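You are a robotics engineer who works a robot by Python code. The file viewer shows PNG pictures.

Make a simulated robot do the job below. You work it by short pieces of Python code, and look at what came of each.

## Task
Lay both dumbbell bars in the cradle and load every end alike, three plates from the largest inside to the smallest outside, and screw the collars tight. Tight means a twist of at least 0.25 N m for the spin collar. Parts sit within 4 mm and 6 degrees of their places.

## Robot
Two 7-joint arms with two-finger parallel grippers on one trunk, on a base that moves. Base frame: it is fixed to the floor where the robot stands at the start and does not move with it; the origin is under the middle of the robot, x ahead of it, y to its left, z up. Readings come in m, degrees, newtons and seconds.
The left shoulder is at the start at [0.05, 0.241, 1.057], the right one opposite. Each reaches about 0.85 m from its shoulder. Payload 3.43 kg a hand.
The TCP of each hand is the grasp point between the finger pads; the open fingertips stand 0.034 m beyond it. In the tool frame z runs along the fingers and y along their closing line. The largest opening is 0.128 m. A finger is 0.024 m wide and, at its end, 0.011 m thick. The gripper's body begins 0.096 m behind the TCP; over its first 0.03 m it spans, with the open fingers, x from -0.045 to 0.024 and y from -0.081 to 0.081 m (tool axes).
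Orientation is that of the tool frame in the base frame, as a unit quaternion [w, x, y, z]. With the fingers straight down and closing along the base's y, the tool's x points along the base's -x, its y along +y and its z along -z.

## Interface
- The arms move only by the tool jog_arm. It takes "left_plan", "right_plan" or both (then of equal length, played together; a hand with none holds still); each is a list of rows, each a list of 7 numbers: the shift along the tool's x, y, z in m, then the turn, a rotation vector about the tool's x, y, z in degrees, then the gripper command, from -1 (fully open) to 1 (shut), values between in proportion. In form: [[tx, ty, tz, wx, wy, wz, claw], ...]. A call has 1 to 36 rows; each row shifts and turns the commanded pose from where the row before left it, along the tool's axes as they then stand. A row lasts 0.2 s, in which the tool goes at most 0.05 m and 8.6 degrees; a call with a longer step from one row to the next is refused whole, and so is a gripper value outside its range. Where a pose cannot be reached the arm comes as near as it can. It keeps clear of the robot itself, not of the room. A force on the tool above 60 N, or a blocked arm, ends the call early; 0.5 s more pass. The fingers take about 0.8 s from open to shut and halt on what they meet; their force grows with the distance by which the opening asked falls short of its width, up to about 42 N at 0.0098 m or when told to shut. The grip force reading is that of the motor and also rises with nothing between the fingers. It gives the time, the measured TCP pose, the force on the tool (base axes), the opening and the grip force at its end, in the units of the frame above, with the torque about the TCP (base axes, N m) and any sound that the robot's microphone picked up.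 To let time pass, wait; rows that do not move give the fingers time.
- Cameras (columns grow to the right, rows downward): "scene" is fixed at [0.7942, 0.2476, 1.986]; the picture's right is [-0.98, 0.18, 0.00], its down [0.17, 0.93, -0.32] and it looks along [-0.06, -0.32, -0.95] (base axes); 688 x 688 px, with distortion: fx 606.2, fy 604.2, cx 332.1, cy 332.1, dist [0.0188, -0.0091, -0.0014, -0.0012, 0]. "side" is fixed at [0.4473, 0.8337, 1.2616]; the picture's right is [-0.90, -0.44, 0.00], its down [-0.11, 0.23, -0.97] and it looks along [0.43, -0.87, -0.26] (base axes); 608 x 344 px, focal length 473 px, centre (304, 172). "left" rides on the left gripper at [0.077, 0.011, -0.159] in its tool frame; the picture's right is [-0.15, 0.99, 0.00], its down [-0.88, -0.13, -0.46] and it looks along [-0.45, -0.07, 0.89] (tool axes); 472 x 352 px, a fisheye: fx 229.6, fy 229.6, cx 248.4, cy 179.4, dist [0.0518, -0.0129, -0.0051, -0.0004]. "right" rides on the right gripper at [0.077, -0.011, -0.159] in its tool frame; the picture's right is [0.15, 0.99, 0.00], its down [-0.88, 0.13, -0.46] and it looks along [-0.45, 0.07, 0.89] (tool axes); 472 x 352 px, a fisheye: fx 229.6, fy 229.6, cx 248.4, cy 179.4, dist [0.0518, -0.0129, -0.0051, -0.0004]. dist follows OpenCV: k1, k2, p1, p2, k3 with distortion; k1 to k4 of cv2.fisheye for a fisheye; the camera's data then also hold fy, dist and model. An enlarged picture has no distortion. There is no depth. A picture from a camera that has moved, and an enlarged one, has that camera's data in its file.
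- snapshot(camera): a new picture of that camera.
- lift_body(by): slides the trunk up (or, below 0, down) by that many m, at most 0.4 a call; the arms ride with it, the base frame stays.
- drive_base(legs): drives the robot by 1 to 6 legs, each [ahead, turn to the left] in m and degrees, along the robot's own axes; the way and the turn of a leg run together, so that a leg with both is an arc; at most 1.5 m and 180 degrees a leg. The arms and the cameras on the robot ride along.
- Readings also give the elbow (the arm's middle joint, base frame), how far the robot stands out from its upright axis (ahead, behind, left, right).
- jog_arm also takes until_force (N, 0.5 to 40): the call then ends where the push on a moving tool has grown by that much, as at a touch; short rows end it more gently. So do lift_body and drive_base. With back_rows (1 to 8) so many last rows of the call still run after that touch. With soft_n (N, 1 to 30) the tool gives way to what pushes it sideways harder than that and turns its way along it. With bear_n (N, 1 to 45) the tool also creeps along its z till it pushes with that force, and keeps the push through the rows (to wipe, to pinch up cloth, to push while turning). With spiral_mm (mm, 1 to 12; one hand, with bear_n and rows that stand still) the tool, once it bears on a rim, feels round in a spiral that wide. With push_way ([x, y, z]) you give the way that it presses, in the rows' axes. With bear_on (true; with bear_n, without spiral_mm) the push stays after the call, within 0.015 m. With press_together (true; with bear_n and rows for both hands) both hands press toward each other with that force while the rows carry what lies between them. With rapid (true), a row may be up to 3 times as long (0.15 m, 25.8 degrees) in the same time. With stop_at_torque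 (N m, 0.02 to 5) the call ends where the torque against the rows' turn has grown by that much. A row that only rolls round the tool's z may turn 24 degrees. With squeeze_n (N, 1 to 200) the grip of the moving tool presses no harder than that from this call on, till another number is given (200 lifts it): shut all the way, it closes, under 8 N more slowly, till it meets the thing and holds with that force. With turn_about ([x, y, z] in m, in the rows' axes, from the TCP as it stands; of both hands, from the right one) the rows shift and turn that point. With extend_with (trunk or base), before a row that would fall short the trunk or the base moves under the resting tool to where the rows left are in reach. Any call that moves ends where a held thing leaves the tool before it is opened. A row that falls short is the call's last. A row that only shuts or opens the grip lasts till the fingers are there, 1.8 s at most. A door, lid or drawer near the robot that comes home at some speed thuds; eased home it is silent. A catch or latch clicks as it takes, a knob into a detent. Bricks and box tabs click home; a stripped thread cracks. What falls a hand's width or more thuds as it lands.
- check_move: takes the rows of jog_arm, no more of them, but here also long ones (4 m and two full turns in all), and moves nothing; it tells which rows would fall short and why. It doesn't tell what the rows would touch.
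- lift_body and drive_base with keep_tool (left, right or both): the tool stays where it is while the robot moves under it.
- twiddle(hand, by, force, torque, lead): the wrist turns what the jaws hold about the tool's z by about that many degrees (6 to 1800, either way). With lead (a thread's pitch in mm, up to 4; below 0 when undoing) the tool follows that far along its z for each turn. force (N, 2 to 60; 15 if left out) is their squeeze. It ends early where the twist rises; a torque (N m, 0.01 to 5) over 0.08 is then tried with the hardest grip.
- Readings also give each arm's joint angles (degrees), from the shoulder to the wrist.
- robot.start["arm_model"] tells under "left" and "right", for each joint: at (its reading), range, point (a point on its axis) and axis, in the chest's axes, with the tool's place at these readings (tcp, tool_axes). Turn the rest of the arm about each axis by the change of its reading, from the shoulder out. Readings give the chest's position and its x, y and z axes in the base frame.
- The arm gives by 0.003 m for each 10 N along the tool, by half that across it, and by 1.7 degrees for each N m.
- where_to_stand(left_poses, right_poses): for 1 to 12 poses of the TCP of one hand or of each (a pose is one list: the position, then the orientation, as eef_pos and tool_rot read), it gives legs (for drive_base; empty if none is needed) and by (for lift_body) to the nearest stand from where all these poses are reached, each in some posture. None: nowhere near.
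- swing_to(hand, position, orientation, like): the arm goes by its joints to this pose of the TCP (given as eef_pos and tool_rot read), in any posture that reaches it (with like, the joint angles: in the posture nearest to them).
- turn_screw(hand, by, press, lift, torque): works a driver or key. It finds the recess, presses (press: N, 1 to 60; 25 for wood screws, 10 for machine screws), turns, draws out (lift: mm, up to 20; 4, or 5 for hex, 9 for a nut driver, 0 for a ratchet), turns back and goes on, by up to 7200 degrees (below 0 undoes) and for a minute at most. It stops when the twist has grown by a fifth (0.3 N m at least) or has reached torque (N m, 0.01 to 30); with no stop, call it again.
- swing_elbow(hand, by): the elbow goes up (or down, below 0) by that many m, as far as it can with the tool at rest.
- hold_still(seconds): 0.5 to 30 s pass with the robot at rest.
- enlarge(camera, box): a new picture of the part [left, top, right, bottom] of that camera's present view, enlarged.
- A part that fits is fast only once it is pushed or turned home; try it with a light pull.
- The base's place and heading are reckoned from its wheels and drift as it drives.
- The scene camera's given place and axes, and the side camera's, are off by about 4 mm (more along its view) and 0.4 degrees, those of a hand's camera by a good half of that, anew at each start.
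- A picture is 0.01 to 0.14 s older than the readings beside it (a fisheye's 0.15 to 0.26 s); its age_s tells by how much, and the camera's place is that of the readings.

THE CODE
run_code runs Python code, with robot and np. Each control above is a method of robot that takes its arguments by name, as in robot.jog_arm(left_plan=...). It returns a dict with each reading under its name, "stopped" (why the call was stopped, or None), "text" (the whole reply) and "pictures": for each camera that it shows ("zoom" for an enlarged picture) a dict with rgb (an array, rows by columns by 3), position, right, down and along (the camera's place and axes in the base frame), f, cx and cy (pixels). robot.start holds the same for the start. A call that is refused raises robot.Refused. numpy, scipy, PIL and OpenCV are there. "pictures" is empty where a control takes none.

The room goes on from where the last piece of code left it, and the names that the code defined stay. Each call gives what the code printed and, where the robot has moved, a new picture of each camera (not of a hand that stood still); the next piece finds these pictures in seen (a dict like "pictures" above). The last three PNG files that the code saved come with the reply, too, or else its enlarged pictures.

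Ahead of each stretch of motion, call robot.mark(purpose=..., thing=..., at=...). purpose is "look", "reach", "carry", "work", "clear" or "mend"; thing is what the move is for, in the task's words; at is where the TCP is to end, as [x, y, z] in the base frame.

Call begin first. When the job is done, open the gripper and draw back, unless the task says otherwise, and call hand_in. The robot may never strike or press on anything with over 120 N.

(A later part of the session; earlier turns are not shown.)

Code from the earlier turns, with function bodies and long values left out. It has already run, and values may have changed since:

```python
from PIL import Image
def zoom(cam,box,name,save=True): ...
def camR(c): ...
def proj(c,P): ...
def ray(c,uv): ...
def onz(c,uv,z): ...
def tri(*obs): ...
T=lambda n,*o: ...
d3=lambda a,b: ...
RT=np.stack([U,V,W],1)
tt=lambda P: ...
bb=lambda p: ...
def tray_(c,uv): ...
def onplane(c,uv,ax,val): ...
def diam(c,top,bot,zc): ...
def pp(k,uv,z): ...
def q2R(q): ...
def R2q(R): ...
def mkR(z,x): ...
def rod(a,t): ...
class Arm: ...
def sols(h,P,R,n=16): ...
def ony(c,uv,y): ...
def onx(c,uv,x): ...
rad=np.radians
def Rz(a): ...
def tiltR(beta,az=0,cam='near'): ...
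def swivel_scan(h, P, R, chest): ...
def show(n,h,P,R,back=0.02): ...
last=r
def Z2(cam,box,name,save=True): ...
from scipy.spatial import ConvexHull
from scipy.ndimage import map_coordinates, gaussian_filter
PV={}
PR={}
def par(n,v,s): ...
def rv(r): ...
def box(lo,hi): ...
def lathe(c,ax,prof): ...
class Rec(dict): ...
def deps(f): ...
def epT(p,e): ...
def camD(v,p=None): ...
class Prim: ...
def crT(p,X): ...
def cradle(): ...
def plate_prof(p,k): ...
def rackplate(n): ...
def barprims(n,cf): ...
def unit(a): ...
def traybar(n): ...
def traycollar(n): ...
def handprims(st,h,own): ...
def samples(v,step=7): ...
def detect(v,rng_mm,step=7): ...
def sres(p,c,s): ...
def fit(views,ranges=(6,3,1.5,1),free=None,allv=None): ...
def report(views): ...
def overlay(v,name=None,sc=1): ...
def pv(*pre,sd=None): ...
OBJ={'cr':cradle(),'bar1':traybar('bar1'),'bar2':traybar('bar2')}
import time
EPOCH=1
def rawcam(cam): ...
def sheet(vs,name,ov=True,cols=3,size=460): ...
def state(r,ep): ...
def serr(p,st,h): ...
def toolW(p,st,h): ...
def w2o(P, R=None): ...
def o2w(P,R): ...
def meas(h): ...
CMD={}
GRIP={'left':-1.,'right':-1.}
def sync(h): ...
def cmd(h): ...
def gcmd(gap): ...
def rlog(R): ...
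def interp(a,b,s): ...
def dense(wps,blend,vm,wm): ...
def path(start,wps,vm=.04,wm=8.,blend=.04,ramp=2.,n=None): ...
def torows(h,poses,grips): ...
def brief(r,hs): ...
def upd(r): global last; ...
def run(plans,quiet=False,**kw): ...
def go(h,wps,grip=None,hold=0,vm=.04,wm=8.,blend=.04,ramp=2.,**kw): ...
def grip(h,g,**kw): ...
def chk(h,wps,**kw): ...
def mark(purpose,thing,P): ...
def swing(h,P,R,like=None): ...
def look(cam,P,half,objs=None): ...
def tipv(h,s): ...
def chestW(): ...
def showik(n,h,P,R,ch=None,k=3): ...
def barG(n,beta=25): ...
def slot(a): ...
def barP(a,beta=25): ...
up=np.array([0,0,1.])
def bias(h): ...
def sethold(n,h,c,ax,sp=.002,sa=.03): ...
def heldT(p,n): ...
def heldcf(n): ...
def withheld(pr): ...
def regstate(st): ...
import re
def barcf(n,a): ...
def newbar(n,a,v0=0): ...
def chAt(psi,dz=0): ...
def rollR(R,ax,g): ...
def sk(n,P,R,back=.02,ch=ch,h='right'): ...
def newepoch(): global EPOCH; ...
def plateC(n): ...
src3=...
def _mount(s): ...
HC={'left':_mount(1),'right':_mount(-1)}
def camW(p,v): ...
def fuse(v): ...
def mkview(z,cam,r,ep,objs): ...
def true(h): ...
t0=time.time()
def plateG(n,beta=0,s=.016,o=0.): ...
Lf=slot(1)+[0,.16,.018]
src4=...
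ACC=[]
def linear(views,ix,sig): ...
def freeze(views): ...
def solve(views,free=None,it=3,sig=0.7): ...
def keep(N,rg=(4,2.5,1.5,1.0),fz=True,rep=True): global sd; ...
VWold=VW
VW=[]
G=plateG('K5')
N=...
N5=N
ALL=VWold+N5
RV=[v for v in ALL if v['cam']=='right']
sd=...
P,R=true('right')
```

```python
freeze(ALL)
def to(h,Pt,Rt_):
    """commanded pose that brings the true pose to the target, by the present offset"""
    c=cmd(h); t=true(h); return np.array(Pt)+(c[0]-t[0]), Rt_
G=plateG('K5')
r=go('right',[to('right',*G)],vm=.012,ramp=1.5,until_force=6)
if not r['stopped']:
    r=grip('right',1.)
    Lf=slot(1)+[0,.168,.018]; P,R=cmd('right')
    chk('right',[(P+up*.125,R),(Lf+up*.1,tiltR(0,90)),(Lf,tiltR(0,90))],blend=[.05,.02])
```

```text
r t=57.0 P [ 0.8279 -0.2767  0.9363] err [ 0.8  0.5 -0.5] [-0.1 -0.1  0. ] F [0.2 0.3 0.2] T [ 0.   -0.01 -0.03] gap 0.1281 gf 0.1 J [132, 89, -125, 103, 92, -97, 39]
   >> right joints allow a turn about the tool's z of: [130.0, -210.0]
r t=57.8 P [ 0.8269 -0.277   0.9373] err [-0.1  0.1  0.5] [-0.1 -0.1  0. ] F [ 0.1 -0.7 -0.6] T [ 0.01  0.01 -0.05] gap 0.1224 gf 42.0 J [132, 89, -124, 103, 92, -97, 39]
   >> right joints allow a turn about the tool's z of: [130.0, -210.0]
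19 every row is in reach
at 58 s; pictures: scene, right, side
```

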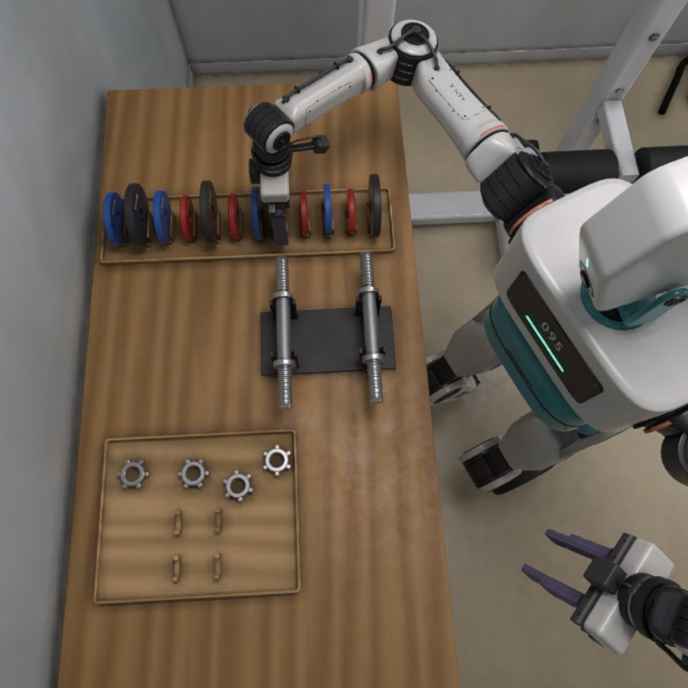

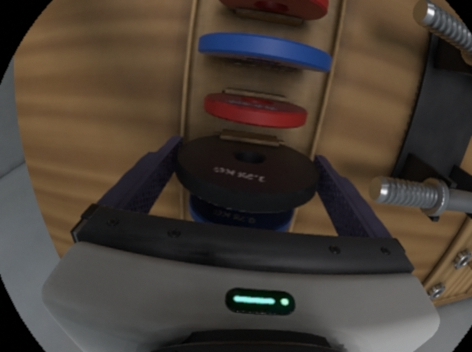

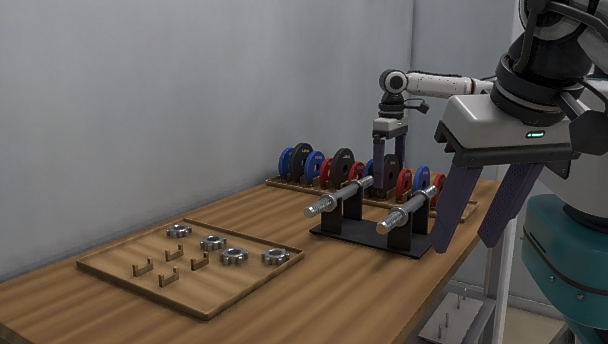

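```python
src5=r'''
def hullEq(X): return np.unique(ConvexHull(X,qhull_options='QJ').equations.round(5),axis=0)
def surf(lo,hi,d=.008):
    g=[np.linspace(a,b,max(2,int(np.ceil((b-a)/d))+1)) for a,b in zip(lo,hi)]; X=np.stack(np.meshgrid(*g,indexing='ij'),-1).reshape(-1,3)
    return X[(np.isclose(X,lo)|np.isclose(X,hi)).any(1)]
def handpts(h,gap):
    g=gap/2; L=[]
    for s in(-1,1):
        y=sorted([s*g,s*(g+.011)]); L.append(surf([-.012,y[0],-.006],[.012,y[1],.034],.005))
        y=sorted([s*g,s*(g+.018)]); L.append(surf([-.013,y[0],-.096],[.014,y[1],-.006]))
    w=max(.064,g+.018); L.append(surf([-.025,-w,-.125],[.025,w,-.094],.012)); L.append(surf([-.025,-.064,-.155],[.025,.064,-.125],.012)); L.append(surf([-.046,-.02,-.15],[-.02,.02,-.096],.012))
    c=HC[h][0]; L.append(surf(c+[-.012,-.018,-.035],c+[.028,.018,.008],.012)); L.append(surf([-.042,-.042,-.28],[.042,.042,-.155],.02))
    return np.concatenate(L)
FIX={'table':[box([.557,-.65,.8],[1.22,.62,.851])],'wall':[box([1.22,-1,0],[1.4,1,2])],
 'rack':[box([.60,-.353,.85],[1.2,-.203,.866])],'div':[box([.625,-.307,.85],[1.178,-.249,.888])],
 'tray':[box([.818,.155,.85],[1.165,.44,.8565]),box([.816,.153,.85],[.824,.44,.866]),box([.816,.153,.85],[1.167,.161,.866]),box([1.158,.153,.85],[1.167,.44,.866]),box([.947,.286,.85],[.958,.405,.885]),box([1.017,.286,.85],[1.028,.405,.885])]}
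def obstacles(skip=()):
    O={k:[hullEq(X) for X in v] for k,v in FIX.items() if k not in skip}
    for k,pr in OBJ.items():
        if k in skip: continue
        if k[0]=='c' and k[1].isdigit() and k+'_u' in PV and all(q.flat for q in pr): O[k]=[hullEq(lathe([PV[k+'_u'],PV[k+'_v'],PV['c_z']],[0,0,1],[(0,.028),(-.018,.028)]))]
        else: O[k]=[hullEq(q.f(PV)) for q in pr if not q.flat]
    return O
def clear(poses,pts,skip=(),lim=.015):
    O=obstacles(skip); out={}
    for i,(P,R) in enumerate(poses):
        X=pts@R.T+P; X=X[(X[:,2]<1.03)|(X[:,0]>1.19)]
        if not len(X): continue
        for k,es in O.items():
            d=min([(X@e[:,:3].T+e[:,3]).max(1).min() for e in es]+[1])
            if d<lim and d<out.get(k,(1,))[0]: out[k]=(round(float(d),4),i)
    return out
def platepts(n):
    c,a=heldT(PV,n); k=n[1]; r=PV['r'+k];t=PV['t'+k]/2
    return lathe(c,a,[(s*t,x) for s in(-1,1) for x in(r,r*.75,r*.5,.02)])[::2]
def plateprims(n,k,cf,hole=True):
    L=[Prim(n,lambda p:lathe(*cf(p),plate_prof(p,k)),n)]
    return L
def barend(b,side):
    c,a=barcf(BAR[b],1 if b=='F' else -1)(PV); return c,a*side
'''
open('mot2.py','w').write(src5); exec(src5)
BAR={'F':'F1','N':'N1'}
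sethold('hK5','right',plateC('K5'),[1,PV['K5_a'],PV['K5_b']],.0015,.015); del OBJ['K5']
def toolFor(n,c,Rt_): return np.array(c)-Rt_@heldT(PV,n)[0],Rt_
c,a=barend('F',1); R90=tiltR(0,90+np.degrees(PV['cr_y']))
Pre=toolFor('hK5',c+a*(PV['bar_l']+PV['tK']/2+.012),R90); P,R=cmd('right')
wps=[(P+up*.13,R),(Pre[0]+up*.11+a*.012,R90),Pre]
ps=path((P,R),wps,vm=.035,blend=[.04,.03],ramp=3)
print(len(ps),clear(ps[3:],np.r_[platepts('hK5'),handpts('right',.123)]))
mark('carry','large plate',toolFor('hK5',c+a*.0775,R90)[0])
r=run({'right':(ps+[ps[-1]]*2,None)})
ob=withheld(plateprims('hK5','K',heldcf('hK5'))); c_=heldcf('hK5')(PV)[0]
N=[look('right',c_-a*.02,.085,ob),look('right',c+a*.02,.11,ob),look('scene',c_,.12,ob),look('side',c_,.11,ob)]
keep(N); pv('hK5','e2',state(last,EPOCH)['rightid'],sd=sd); sheet(N,'o1',cols=2,size=500); print(heldcf('hK5')(PV),c+a*.164,a)
```

```text
22 {'F': (0.0125, 17), 'tray': (0.0073, 18)}
r t=63.3 P [0.8265 0.1475 0.9551] err [0.7 1.5 0.2] [ 0.  -0.2  0.3] F [ -0.4   0.7 -11. ] T [-0.    0.03 -0.01] gap 0.1225 gf 42.1 J [107, 20, -106, 74, 108, -86, -15]
   >> right joints allow a turn about the tool's z of: [200.0, -150.0]
0 right 138 med 0.11 mm | 1 right 190 med 0.13 mm | 2 scene 131 med 0.39 mm | 3 side 172 med 0.14 mm | 
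e2_u 0.0022(0.8); e2_v -0.0004(1.0); e2_y -0.0014(1.7); hK5_h0 -0.0011(0.2); hK5_k0 -0.0000(15.0); hK5_h1 0.0000(0.2); hK5_k1 0.0035(4.0); hK5_h2 0.0190(0.4); hK5_k2 -0.0037(4.2); s25r_p0 0.0002(0.4); s25r_r0 0.0010(1.0); s25r_p1 -0.0006(0.4); s25r_r1 -0.0009(1.0); s25r_p2 0.0007(0.3); s25r_r2 0.0011(0.9)
(array([0.8267, 0.1474, 0.9368]), array([-0.0078,  1.    ,  0.0006])) [0.8264 0.1472 0.9353] [-0.0022  1.     -0.0003]
at 63 s; pictures: scene, right, side, o1.png
```

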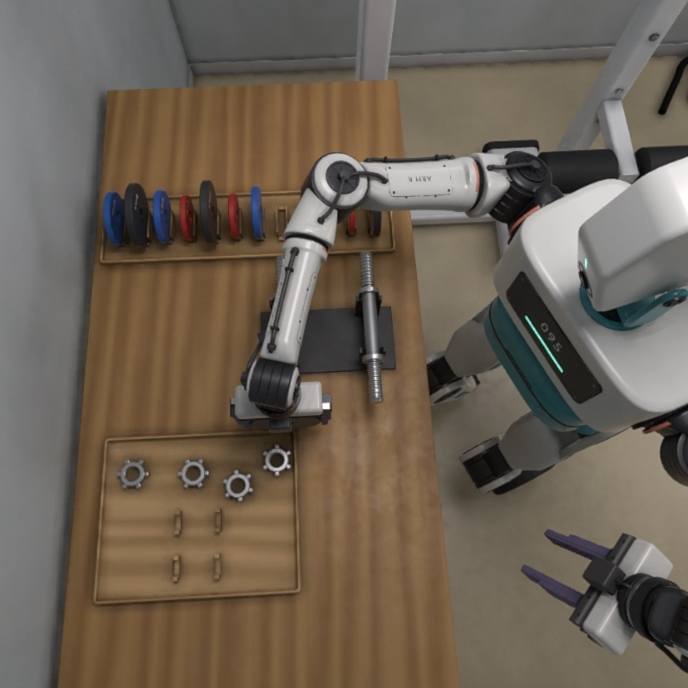

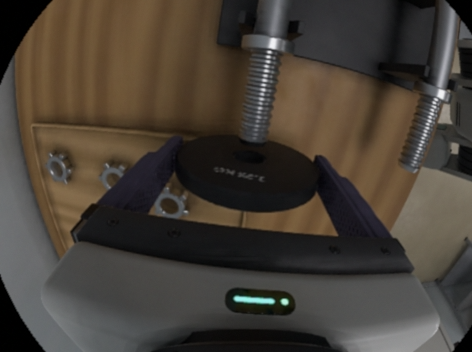

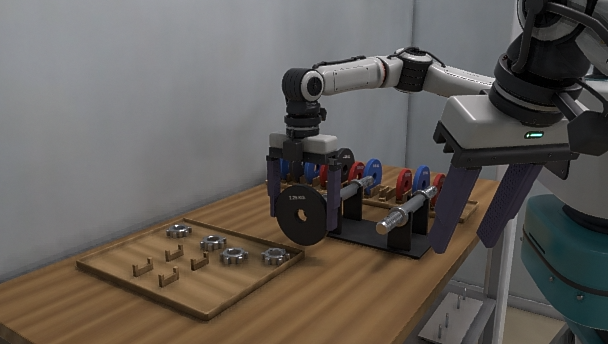

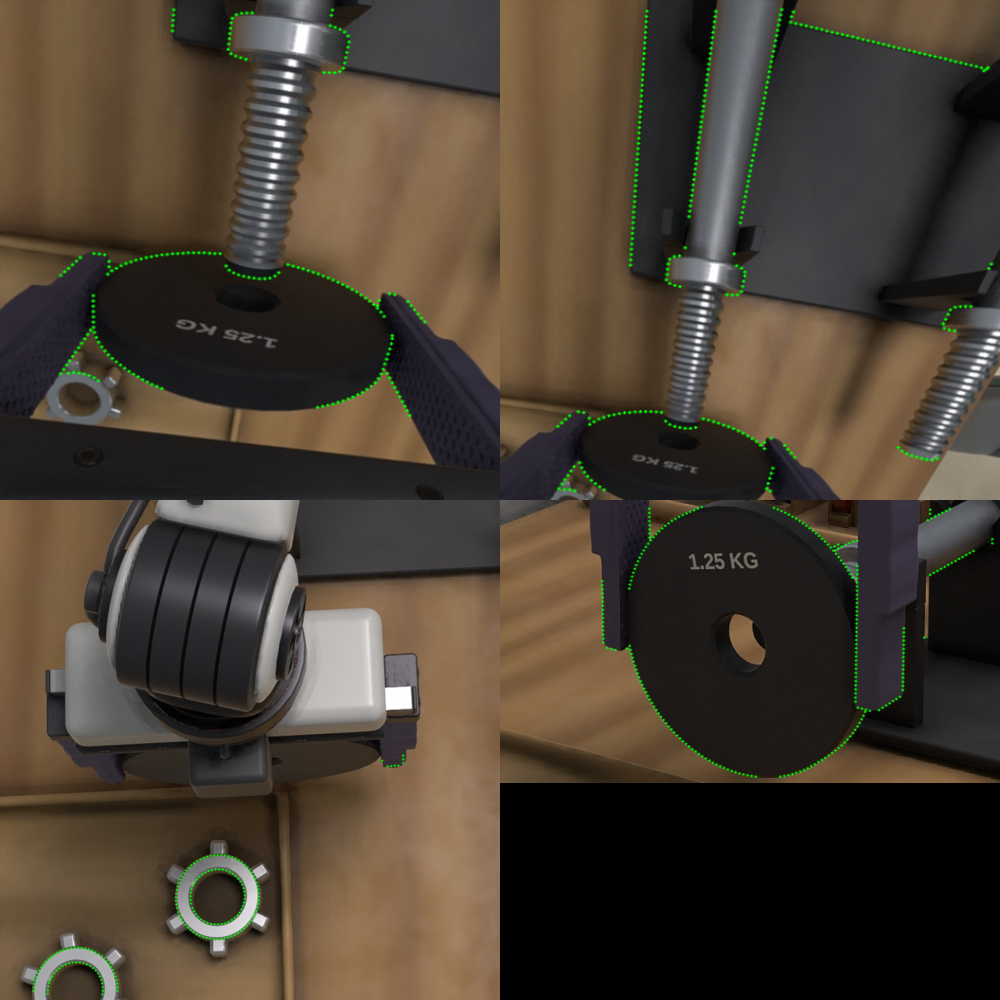

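```python
def align(n,h,c,a,maxrot=3):
    """commanded pose with the held part's centre on the line (c,a), same axial place; returns pose, axial coordinate"""
    pc,pa=heldcf(n)(PV); pa=pa*np.sign(pa@a); w=np.cross(pa,a); dR=rv(w*min(1,rad(maxrot)/max(np.linalg.norm(w),1e-9)))
    s=(pc-c)@a; P,R=cmd(h); Pt,Rt_=true(h); d=c+a*s-pc
    return (P+d+(dR-np.eye(3))@(Pt-pc),dR@R),s
c,a=barend('F',1); A,s=align('hK5','right',c,a)
home=PV['sh_o']+PV['tK']/2
r=go('right',[(A[0]-a*.005,A[1]),(A[0]-a*(s-home+.0025),A[1])],vm=.005,ramp=1,blend=.002,until_force=4,hold=1)
print((heldcf('hK5')(PV)[0]-c),home)
```

```text
r t=66.4 P [0.8248 0.0915 0.9552] err [0. 0. 0.] [0. 0. 0.] F [  2.9   0.8 -13.1] T [-0.02 -0.05  0.04] gap 0.1225 gf 42.1 J [109, 30, -107, 84, 107, -85, -14]
   >> right joints allow a turn about the tool's z of: [200.0, -160.0] | stopped in row 13 (right hand): the force on the tool changed by as much as was asked; the commanded pose now lies on the row's line, as far along as the tool got
[-0.002   0.1094  0.001 ] 0.07753260232393541
at 66 s; pictures: scene, right, side
```

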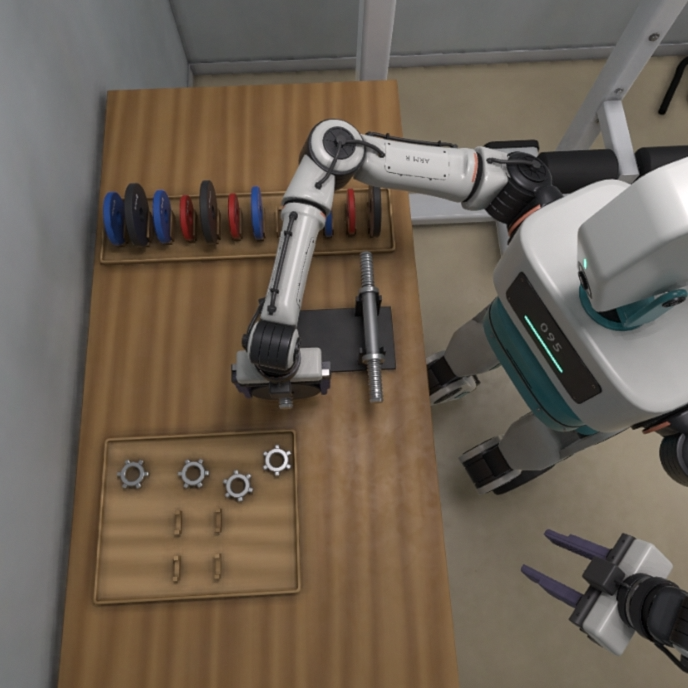

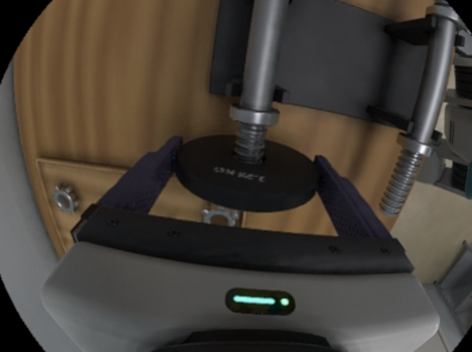

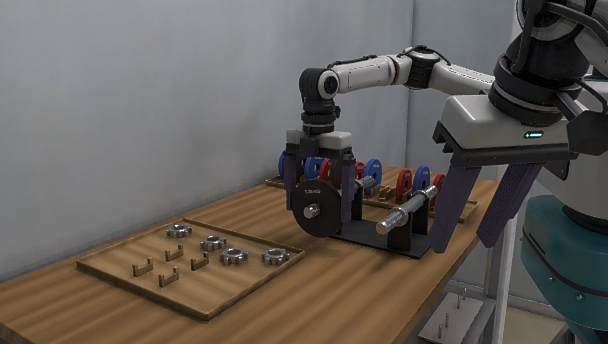

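```python
src6=r'''
def run(plans,quiet=False,**kw):
    n=max(len(p[0]) for p in plans.values()); a={}; ends={}; PS={}
    for h,(poses,grips) in plans.items():
        if not isinstance(grips,(list,tuple,np.ndarray)): grips=[GRIP[h] if grips is None else grips]*len(poses)
        poses=list(poses)+[poses[-1]]*(n-len(poses)); grips=list(grips)+[grips[-1]]*(n-len(grips))
        a[h],ends[h]=torows(h,poses,grips); PS[h]=[CMD[h]]+[w2o(*p) for p in poses]
    for i in range(0,n,36):
        r=robot.jog_arm(**{h+'_plan':a[h][i:i+36] for h in a},**kw); upd(r)
        if r['stopped']: break
    for h in a:
        GRIP[h]=a[h][-1][6]; m=re.search(r'stopped in row (\d+)',r['text'])
        if m and "lies on the row's line" in r['text']:
            k=i+int(m.group(1)); P=np.array(r[h+'_eef_pos']); p0,p1=PS[h][k-1],PS[h][k]; d=p1[0]-p0[0]
            if d@d<1e-10: CMD[h]=p1
            else:
                s=(P-p0[0])@d/(d@d); CMD[h]=(p0[0]+d*s,interp(p0,p1,np.clip(s,0,1))[1])
        elif r['stopped'] or 'commanded pose is now' in r['text'] or 'bear_n' in kw or 'soft_n' in kw: sync(h)
        else: CMD[h]=ends[h]
    if not quiet: brief(r,list(a))
    return r
def brief(r,hs):
    for h in hs:
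        P,R=meas(h); c=cmd(h)
        print('%s t=%.1f P'%(h[0],r['time_s']),P,'err',((P-c[0])*1e3).round(1),'F',tt(r[h+'_ft_force']).round(1),'T',tt(r[h+'_ft_torque']).round(2),'gap',r[h+'_finger_gap'],'J',*np.round(r[h+'_joint angles']).astype(int).tolist())
    ex=[l for l in r['text'].split('\n') if not l.startswith(('time_s','left_','right_','trunk travel','robot x','stands out','chest','stops so far')) and 'joints allow a turn' not in l]
    if ex: print('   >>',' | '.join(ex))
def rebar(b):
    old=BAR[b]; n=b+str(int(old[1:])+1); BAR[b]=n; OBJ[b]=newbar(n,1 if b=='F' else -1,PV[old+'_v']); PR[n+'_v']=(PV[old+'_v'],.002)
    return n
'''
open('mot3.py','w').write(src6); exec(src6)
Pm,_=meas('right'); CMD['right']=w2o(A[0]+a*((Pm-A[0])@a),A[1])
rebar('F'); ob=withheld(plateprims('hK5','K',heldcf('hK5'))); c_=heldcf('hK5')(PV)[0]
N=[look('right',c_-a*.02,.085,ob),look('right',c,.11,ob),look('scene',c_-a*.1,.16,ob),look('side',c_,.11,ob)]
keep(N); pv('hK5','F2',state(last,EPOCH)['rightid'],sd=sd); sheet(N,'o1',cols=4,size=340); c,a=barend('F',1); print(heldcf('hK5')(PV)[0]-c,a,true('right')[0]-cmd('right')[0])
```

```text
0 right 218 med 0.08 mm | 1 right 267 med 0.14 mm | 2 scene 71 med 0.09 mm | 3 side 210 med 0.16 mm | 
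hK5_h0 -0.0011(0.1); hK5_k0 0.0000(15.0); hK5_h1 0.0000(0.1); hK5_k1 0.0040(2.9); hK5_h2 0.0190(0.3); hK5_k2 -0.0045(3.1); s27r_p0 0.0004(0.3); s27r_r0 0.0011(1.0); s27r_p1 -0.0000(0.3); s27r_r1 0.0011(1.0); s27r_p2 -0.0008(0.3); s27r_r2 0.0016(0.8); F2_u -0.0005(0.1); F2_v 0.0022(0.2); F2_z 0.0000(0.2); F2_a 0.0038(2.0); F2_b -0.0002(1.7)
[-0.0016  0.1096  0.0002] [-0.0052  1.     -0.0002] [-0.0004 -0.      0.0011]
at 66 s; pictures: o1.png
```

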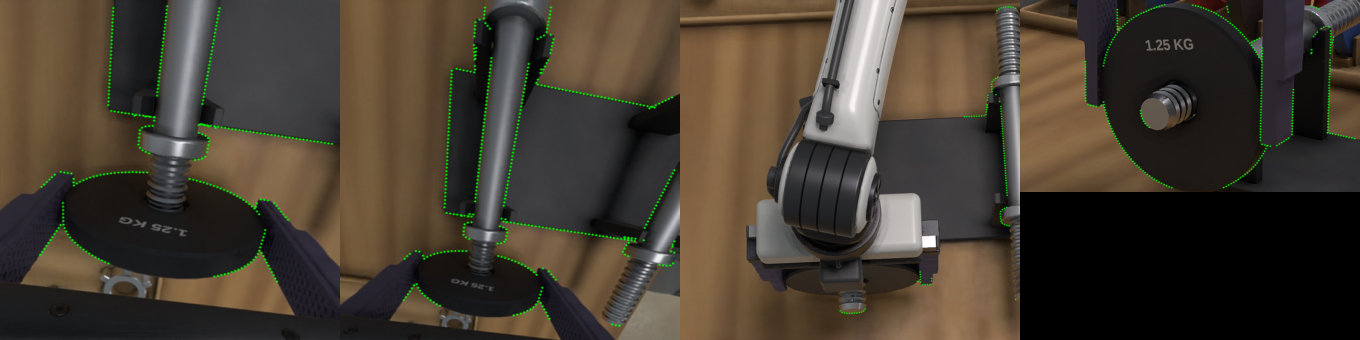

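```python
P,R=cmd('right'); s=(heldcf('hK5')(PV)[0]-c)@a; a0=np.array([-PV['cr_y'],1,0]); P1=P+[.0014,0,-.0007]
r=go('right',[(P1-a0*.002,R),(P1-a0*(s-home+.0025),R)],vm=.005,ramp=1,blend=.002,until_force=7,hold=2)
rebar('F'); ob=withheld(plateprims('hK5','K',heldcf('hK5'))); c_=heldcf('hK5')(PV)[0]
N=[look('right',c_-a*.02,.085,ob),look('right',c,.11,ob),look('scene',c_-a*.1,.16,ob),look('side',c_,.11,ob)]
keep(N); pv(BAR['F'],sd=sd); sheet(N,'o1',cols=4,size=340); c,a=barend('F',1); print(heldcf('hK5')(PV)[0]-c,home,a,true('right')[0]-cmd('right')[0])
```

```text
r t=68.6 P [0.8254 0.0597 0.9547] err [-1.8  2.7  2.1] F [  0.2   3.1 -13. ] T [0.01 0.02 0.02] gap 0.1225 J 110 36 -107 89 106 -85 -15
0 right 222 med 0.08 mm | 1 right 234 med 0.15 mm | 2 scene 81 med 0.12 mm | 3 side 209 med 0.12 mm | 
F3_u -0.0006(0.1); F3_v 0.0015(0.2); F3_z -0.0000(0.2); F3_a -0.0001(1.9); F3_b -0.0002(1.8)
[-0.0011  0.0773 -0.0001] 0.07753260232393541 [-0.0012  1.     -0.0002] [-0.0013  0.0018  0.0014]
at 69 s; pictures: scene, right, side, o1.png
```

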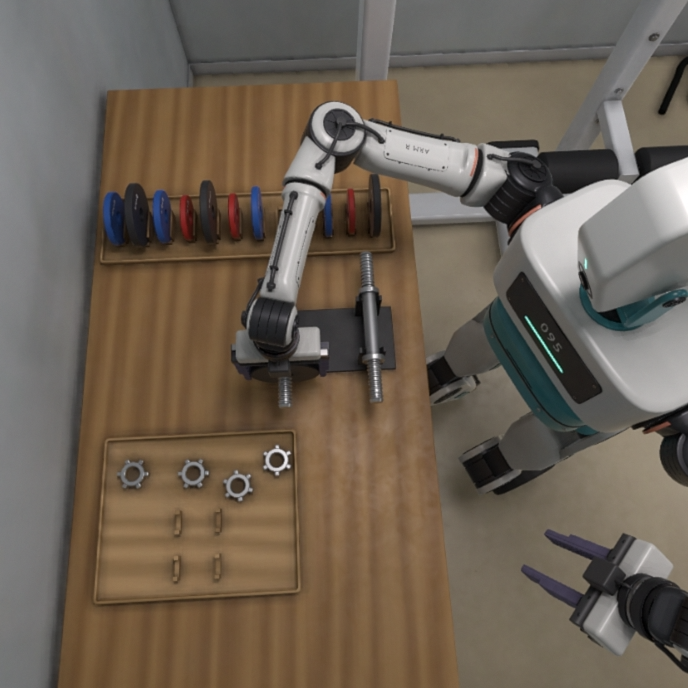

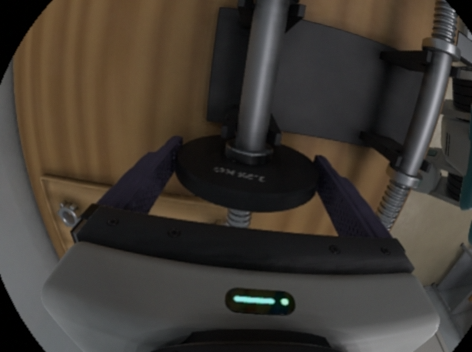

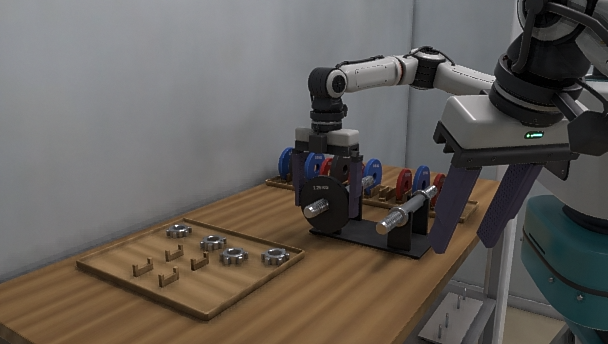

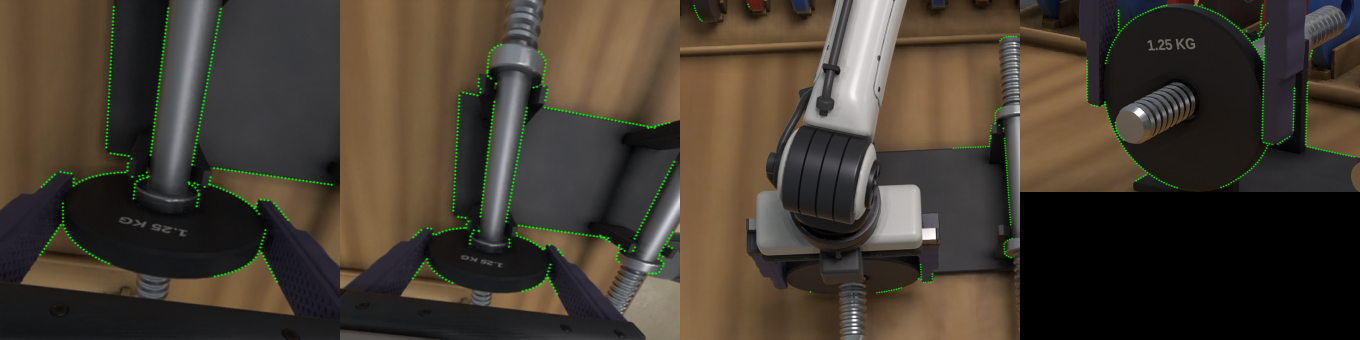

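```python
src7=r'''
NAME={'K':'large plate','B':'middle plate','R':'small plate'}
STACK={(b,s):[] for b in 'FN' for s in(1,-1)}
def loaded(n,b,side):
    k=n[0]
    def cf(p):
        c,a=barcf(BARP[0][b] if False else bn,1 if b=='F' else -1)(p); return c+a*side*p[n+'_s']+np.array([p[n+'_du'],0,p[n+'_dz']]),unit(a+np.array([p[n+'_ta'],0,p[n+'_tb']]))
    bn=BAR[b]; return plateprims(n,k,cf)
LV={}
def reload(b):
    """new unknowns for a bar and all that is on it"""
    bn=rebar(b)
    for side in(1,-1):
        for n in STACK[(b,side)]:
            old=LV[n]; new=n+'@'+bn; LV[n]=new
            par(new+'_s',PV[old+'_s'] if old in PV or old+'_s' in PV else old,.002); par(new+'_du',0,.0005); par(new+'_dz',-.0008,.0005); par(new+'_ta',0,.02); par(new+'_tb',0,.02)
            OBJ[n]=loaded(new,b,side)
def putdown(n,b,side,s):
    STACK[(b,side)].append(n); LV[n]=n+'@0'; par(n+'@0_s',s,0); reload(b)
def homeS(b,side,k):
    return PV['sh_o']+sum(PV['t'+m[0]] for m in STACK[(b,side)])+PV['t'+k]/2
def release(n,b,side,gap,h='right'):
    c,a=barend(b,side); s=(heldcf('h'+n)(PV)[0]-c)@a; P,R=cmd(h); P1=P+a*.0008-up*.002
    r=run({h:([(P1,R)]*2+[(P1,R)]*2,[1,1,gcmd(gap),gcmd(gap)])},quiet=True); putdown(n,b,side,s); return r
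def safe(ps,pts,skip=(),need=.003,first=0):
    cl=clear(ps[first:],pts,skip); bad={k:v for k,v in cl.items() if v[0]<need}
    print('rows',len(ps),'near',cl)
    return not bad
def reachable(h,ps):
    q=ps if len(ps)<=36 else [ps[i] for i in np.linspace(0,len(ps)-1,36).round().astype(int)]
    t=robot.check_move(**{h+'_plan':torows(h,q,[GRIP[h]]*len(q))[0]})['text']
    if 'every row' not in t: print(t)
    return 'every row' in t
def toplate(n,beta,o,s=.016,stop=.05,ztop=1.045,gap=.128,skip=()):
    h='right'; G=plateG(n,beta,s,o); P,R=cmd(h); z=G[1][:,2]; z0=R[:,2]
    w1=P-z0*(ztop-P[2])/-z0[2]; w2=G[0]-z*max(stop+.02,(ztop-G[0][2])/-z[2])
    ps=path((P,R),[(w1,R),(w2,G[1]),(G[0]-z*stop,G[1])],vm=.04,blend=[.035,.04],ramp=2.5)
    return G,ps
def atplate(n,G):
    N=[look('right',plateC(n),.1),look('right',plateC(n)+[-.1,.1,0],.14),look('scene',plateC(n)+up*.03,.11),look('side',plateC(n)+up*.03,.12)]
    keep(N,rep=False); P,R=true('right'); print('plate in tool',R.T@(plateC(n)-P),'true-cmd',(P-cmd('right')[0])*1e3); return N
def take(n,G,guard=True):
    h='right'; k=n[0]
    if guard:
        r=go(h,[to(h,*G)],vm=.012,ramp=1.5,until_force=6,quiet=True)
        if r['stopped']: brief(r,[h]); return False
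    r=grip(h,1.)
    if abs(r['right_finger_gap']-2*PV['r'+k]+.0015)>.003: print('odd gap'); return False
    sethold('h'+n,h,plateC(n),[1,PV[n+'_a'],PV[n+'_b']],.0015,.015)
    PV['h'+n+'_h1']=0; PR['h'+n+'_h1']=(0,.0005); del OBJ[n]; return True
def carrypath(n,b,side,beta,zc,lift=None,pre=.012):
    h='right'; k=n[0]; c,a=barend(b,side); Rr=tiltR(beta,90+np.degrees(PV['cr_y'])); P,R=cmd(h); pc=heldcf('h'+n)(PV)[0]
    Pre=toolFor('h'+n,c+a*(PV['bar_l']+PV['t'+k]/2+pre),Rr); dz=zc-c[2]
    wps=[(P+up*(zc-pc[2]),R),(Pre[0]+up*dz+a*(.012 if side>0 else 0),Rr),Pre]
    ps=path((P,R),wps,vm=.035,blend=[.03,.03],ramp=3)
    return ps,toolFor('h'+n,c+a*homeS(b,side,k),Rr)[0]
def atbar(n,b,side,extra=True):
    hn='h'+n; ob=withheld(plateprims(hn,n[0],heldcf(hn))); c_=heldcf(hn)(PV)[0]; c,a=barend(b,side)
    N=[look('right',c_,.09,ob),look('right',(c+c_)/2,.14,ob),look('scene',c+a*.05,.17,ob),look('side',c_,.12,ob)]
    keep(N,rep=False); c,a=barend(b,side); pc,pa=heldcf(hn)(PV); d=pc-c; s=d@a
    print('s %.4f off'%s,((d-a*s)*1e3).round(1),'tilt',np.degrees(np.cross(pa*np.sign(pa@a),a)).round(1),'hold',(heldT(PV,hn)[0]*1e3).round(1),'bar v %.4f'%PV[BAR[b]+'_v'],'true-cmd',((true('right')[0]-cmd('right')[0])*1e3).round(1)); return N
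def protrude(n,side):
    """how far the finger ends stand beyond the plate's inner face"""
    c,ax=heldT(PV,'h'+n); P,R=true('right'); inw=R.T@(-side*np.array([0,1.,0]))
    X=box([-.012,-.01,0],[.012,.01,.034]); return ((X-c)@inw).max()-PV['t'+n[0]]/2
def slide(n,b,side,over=.0008,force=7):
    h='right'; c,a=barend(b,side); A,s=align('h'+n,h,c,a); home=homeS(b,side,n[0])
    if STACK[(b,side)]: home+=max(0,protrude(n,side)+.0005)
    else: over+=np.clip(side*PV[BAR[b]+'_v'],-.0008,.004)
    r=go(h,[(A[0]-a*.005,A[1]),(A[0]-a*(s-home+over),A[1])],vm=.005,ramp=1,blend=.002,until_force=force,hold=2)
    reload(b); N=atbar(n,b,side); print('home %.4f aimed %.4f'%(homeS(b,side,n[0]),home)); return r,N
'''
open('proc.py','w').write(src7); exec(src7)
P,R=cmd('right'); mark('clear','large plate',P+up*.09)
release('K5','F',1,.128)
G,ps=toplate('K8',0,0)
if safe(ps,handpts('right',.128),skip=('K5',)) and reachable('right',ps):
    mark('reach','large plate',G[0]); r=run({'right':(ps+[ps[-1]]*2,None)}); N=atplate('K8',G)
    N2=[look('scene',slot(1),.17),look('side',slot(1)+[0,.08,0],.12)]; keep(N2); pv(BAR['F'],LV['K5']); sheet(N[:2]+N2,'o1',cols=4,size=340)
```

```text
rows 17 near {'K8': (0.0104, 16)}
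r t=74.4 P [ 0.9689 -0.2779  0.9856] err [-0.  -0.2  0.1] F [ 0.3 -0.9  0.3] T [-0.05 -0.02  0.08] gap 0.1279 J 116 61 -116 58 101 -94 19
plate in tool [-0.0009 -0.0002  0.0676] true-cmd [-0.8704  0.2327 -0.3115]
0 scene 263 med 0.09 mm | 1 side 224 med 0.14 mm | 
F4_u -0.0009; F4_v 0.0011; F4_z -0.0000; F4_a -0.0007; F4_b -0.0004; K5@F4_s 0.0777; K5@F4_du -0.0003; K5@F4_dz -0.0007; K5@F4_ta -0.0002; K5@F4_tb 0.0044
at 74 s; pictures: scene, right, side, o1.png
```

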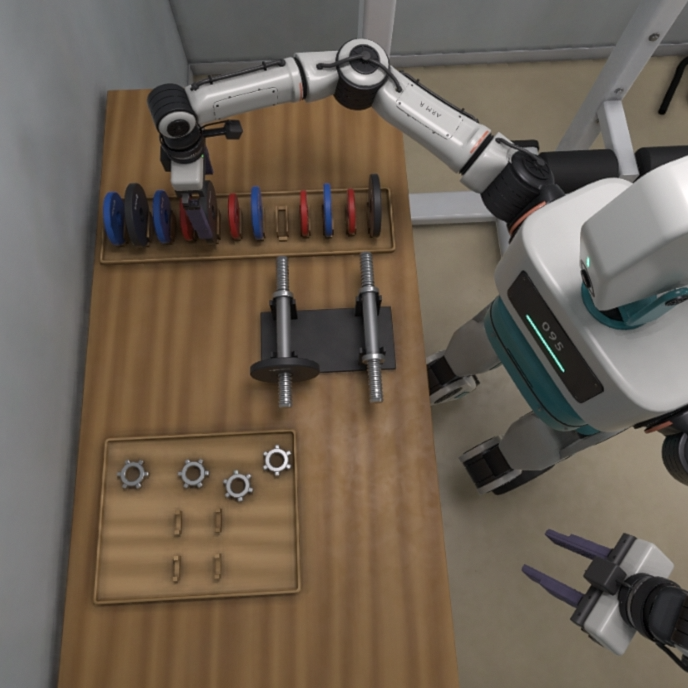

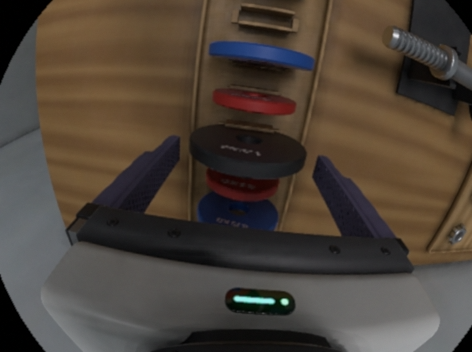

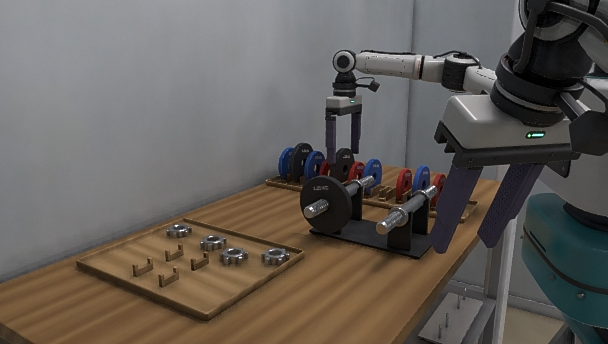

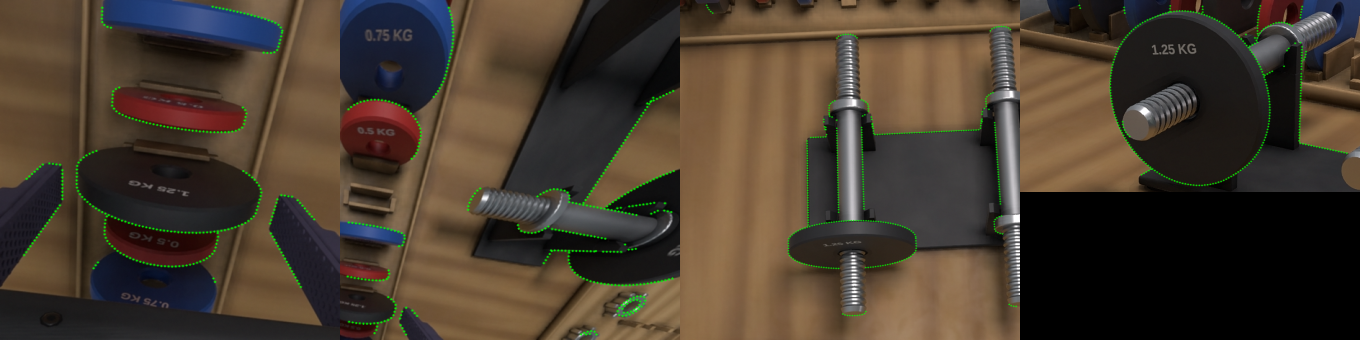

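```python
def carry(n,b,side,beta,zc,**kw):
    ps,end=carrypath(n,b,side,beta,zc,**kw)
    if safe(ps,np.r_[platepts('h'+n),handpts('right',2*PV['r'+n[0]])],first=3) and reachable('right',ps):
        mark('carry',NAME[n[0]],end); r=run({'right':(ps+[ps[-1]]*2,None)})
        if not r['stopped']: return atbar(n,b,side)
if take('K8',G):
    N=carry('K8','F',-1,0,1.04)
    if N: sheet(N,'o1',cols=4,size=340)
```

```text
r t=77.8 P [ 0.9709 -0.2784  0.937 ] err [ 1.2 -0.5  1.2] F [ 0.4 -2.5 -0.2] T [ 0.   -0.1   0.03] gap 0.1224 J 110 63 -115 60 101 -89 19
rows 20 near {'F': (0.012, 15), 'rack': (0.0128, 16)}
r t=83.3 P [ 0.8269 -0.1796  0.9551] err [0.1 0.8 0.5] F [ -0.7   0.3 -11. ] T [-0.03 -0.    0.01] gap 0.1224 J 121 75 -114 106 99 -94 -36
s 0.1622 off [-0.5  0.   1.4] tilt [ 0.1  0.  -0. ] hold [ 0.7  0.1 18.8] bar v 0.0011 true-cmd [-0.2  0.7  0.7]
at 83 s; pictures: scene, right, side, o1.png
```

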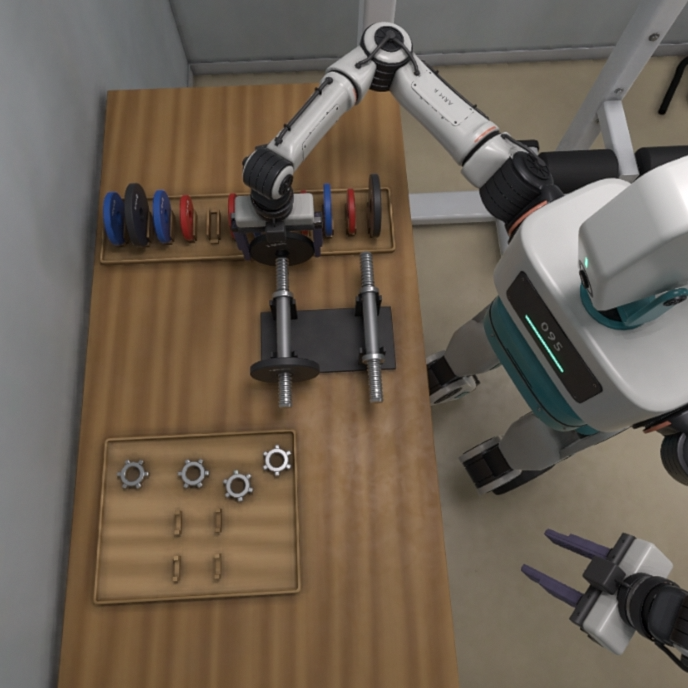

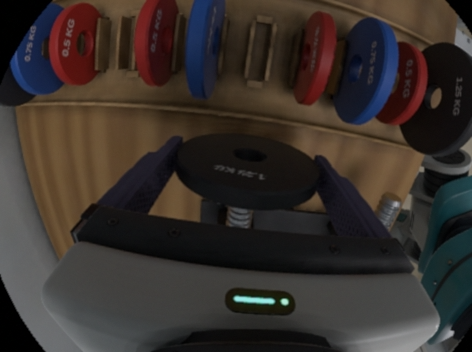

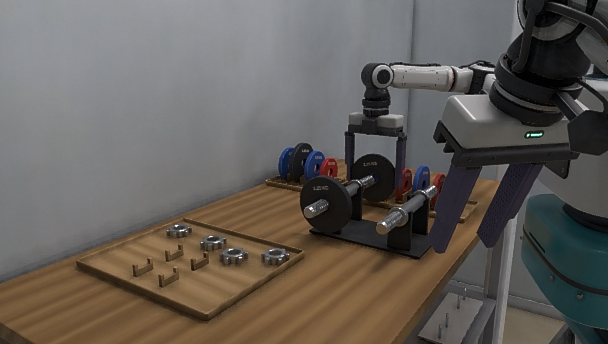

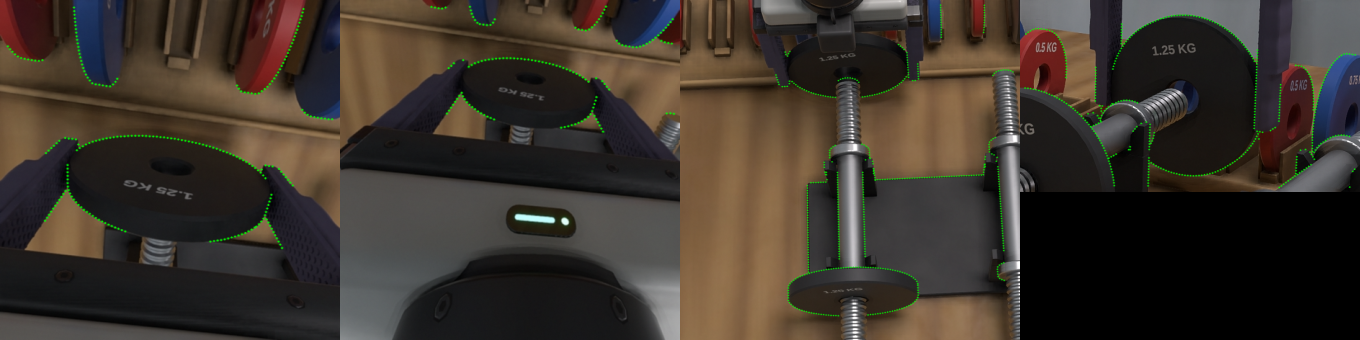

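```python
def slide(n,b,side,over=.0008,force=7,dz=-.0005):
    h='right'; c,a=barend(b,side); A,s=align('h'+n,h,c,a); home=homeS(b,side,n[0]); A=(A[0]+up*dz,A[1])
    if STACK[(b,side)]: home+=max(0,protrude(n,side)+.0005)
    else: over+=np.clip(side*PV[BAR[b]+'_v'],-.0008,.004)
    r=go(h,[(A[0]-a*.005,A[1]),(A[0]-a*(s-home+over),A[1])],vm=.005,ramp=1,blend=.002,until_force=force,hold=2)
    reload(b); N=atbar(n,b,side); print('home %.4f aimed %.4f'%(homeS(b,side,n[0]),home)); return r,N
r,N=slide('K8','F',-1,over=.0015); sheet(N,'o1',cols=4,size=340)
```

```text
r t=87.6 P [ 0.8269 -0.0952  0.9547] err [-0.2 -0.1  2. ] F [  0.5  -3.  -12.7] T [-0.01 -0.   -0.01] gap 0.1224 J 118 61 -114 104 103 -88 -26
s 0.0784 off [-1.  -0.  -0.5] tilt [0.2 0.  0.1] hold [ 0.7  0.1 18.9] bar v 0.0020 true-cmd [-1.1 -0.   0.8]
home 0.0775 aimed 0.0776
at 88 s; pictures: scene, right, side, o1.png
```

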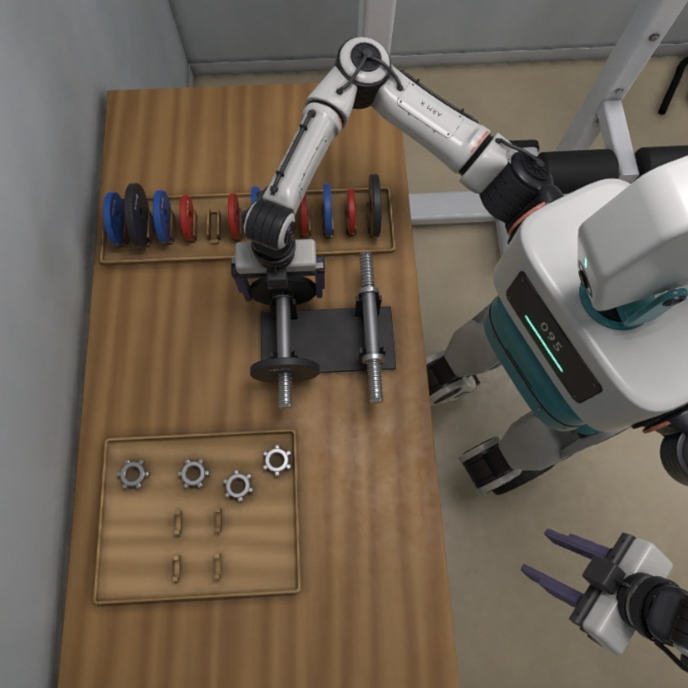

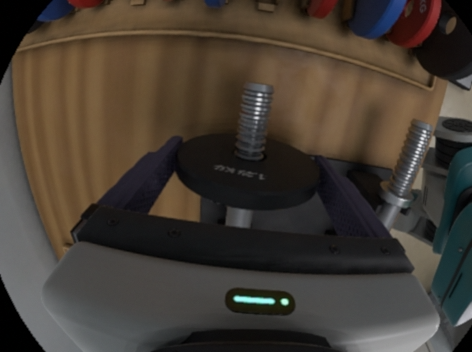

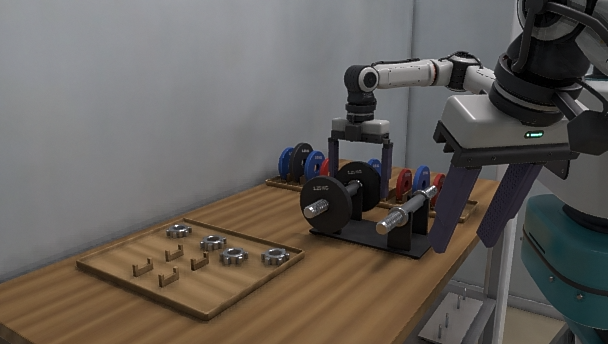

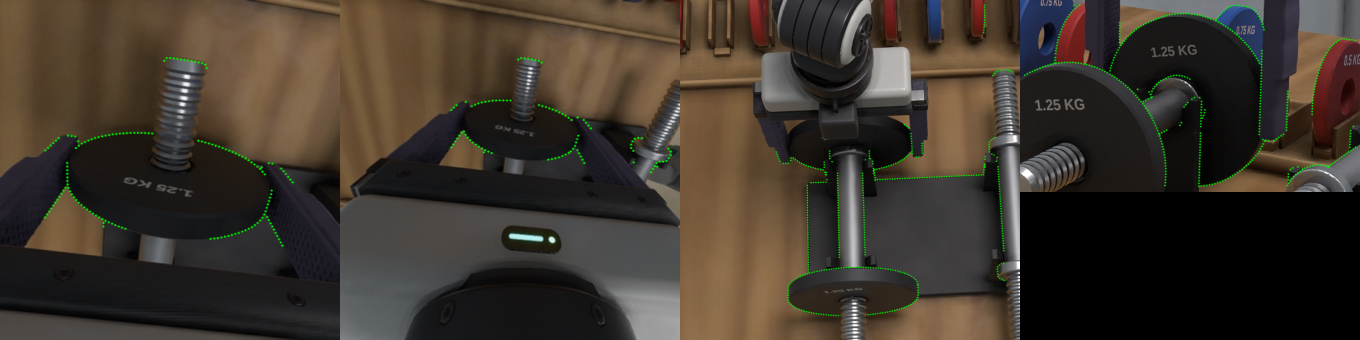

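```python
def nextplate(done,n,beta,o,s=.016,stop=.05,**kw):
    global G
    if done:
        dn,b,side=done; P,R=cmd('right'); mark('clear',NAME[dn[0]],P-R[:,2]*.09); gap=min(.128,2*PV['r'+dn[0]]+.016); release(dn,b,side,gap)
    else: dn=None
    G,ps=toplate(n,beta,o,s,stop,**kw); g1=gcmd(min(.128,2*PV['r'+n[0]]+.018)); g0=GRIP['right']
    if safe(ps,handpts('right',(1-max(g0,g1))*.064),skip=(dn,n)) and reachable('right',ps):
        mark('reach',NAME[n[0]],G[0]); k=len(ps); gs=[g0]*(k//3)+[g1]*(k-k//3+2)
        r=run({'right':(ps+[ps[-1]]*2,gs)}); return atplate(n,G)
N=nextplate(('K8','F',-1),'K1',-8,0)
if N:
    N2=[look('scene',slot(1),.17),look('side',slot(1)+[0,0,0],.14)]; keep(N2); pv(BAR['F'],LV['K5'],LV['K8']); sheet(N[:2]+N2,'o1',cols=4,size=340)
```

```text
rows 17 near {}
right hand would fall short: row 12, 13, 14, 15 (row 12: joint 1, 6 at its end (1 is at the shoulder); short by 0.017 m and 6.0 degrees; another posture of the arm reaches the last pose; with extend_with the robot looks for a place from which the rows are in reach)
at 90 s; pictures: scene, right, side
```

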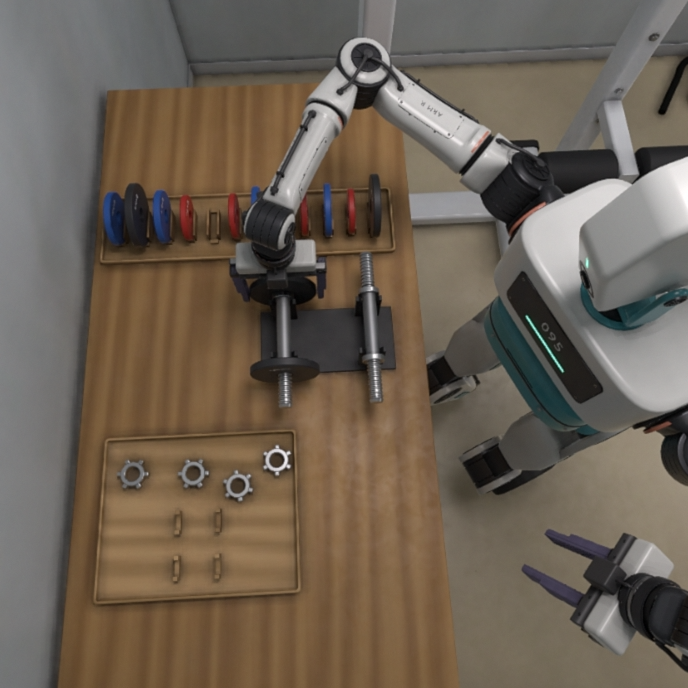

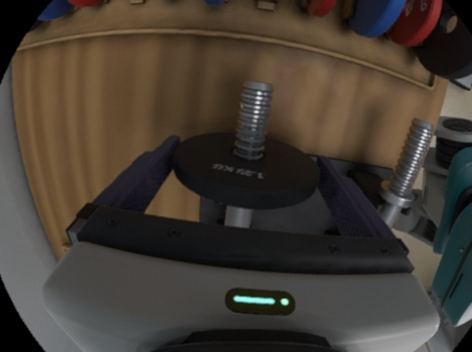

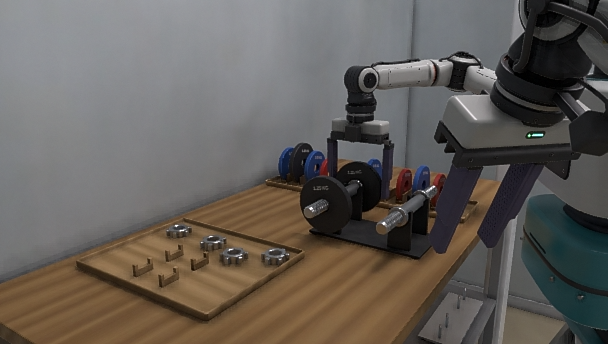

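```python
def plateG(n,beta=0,s=.016,o=0.,gam=0):
    R=rod(np.array([1.,0,0]),rad(gam))@tiltR(beta,0); return plateC(n)-R@np.array([o,0,0.034-s]),R
def toplate(n,beta,o,s=.016,stop=.05,ztop=1.045,gam=0,z2=None):
    h='right'; G=plateG(n,beta,s,o,gam); P,R=cmd(h); z=G[1][:,2]; z0=R[:,2]
    w1=P-z0*(ztop-P[2])/-z0[2]; w2=G[0]-z*max(stop+.02,((z2 or ztop)-G[0][2])/-z[2])
    ps=path((P,R),[(w1,R),(w2,G[1]),(G[0]-z*stop,G[1])],vm=.04,blend=[.035,.04],ramp=2.5)
    return G,ps
c,a=barend('N',1)
for be,ga in((0,0),(0,15),(0,25),(-5,20),(5,25),(5,30)):
    G,ps=toplate('K1',be,0,gam=ga,z2=1.03); Rr=tiltR(be,90); Pre=c+a*.164-Rr[:,2]*.018
    p2=path(G,[(G[0]+up*.12,G[1]),(Pre+up*.1,Rr),(Pre,Rr)],vm=.05)
    print(be,ga,reachable('right',ps+[G]+p2))
Image.new('RGB',(8,8)).save('z.png')
```

```text
right hand would fall short: row 31, 32, 33 (row 31: joint 2 at its end (1 is at the shoulder); short by 0.016 m and 4.0 degrees; another posture of the arm reaches the last pose; with extend_with the robot looks for a place from which the rows are in reach)
0 0 False
0 15 True
0 25 True
-5 20 True
5 25 True
5 30 True
at 90 s; pictures: scene, side, z.png
```

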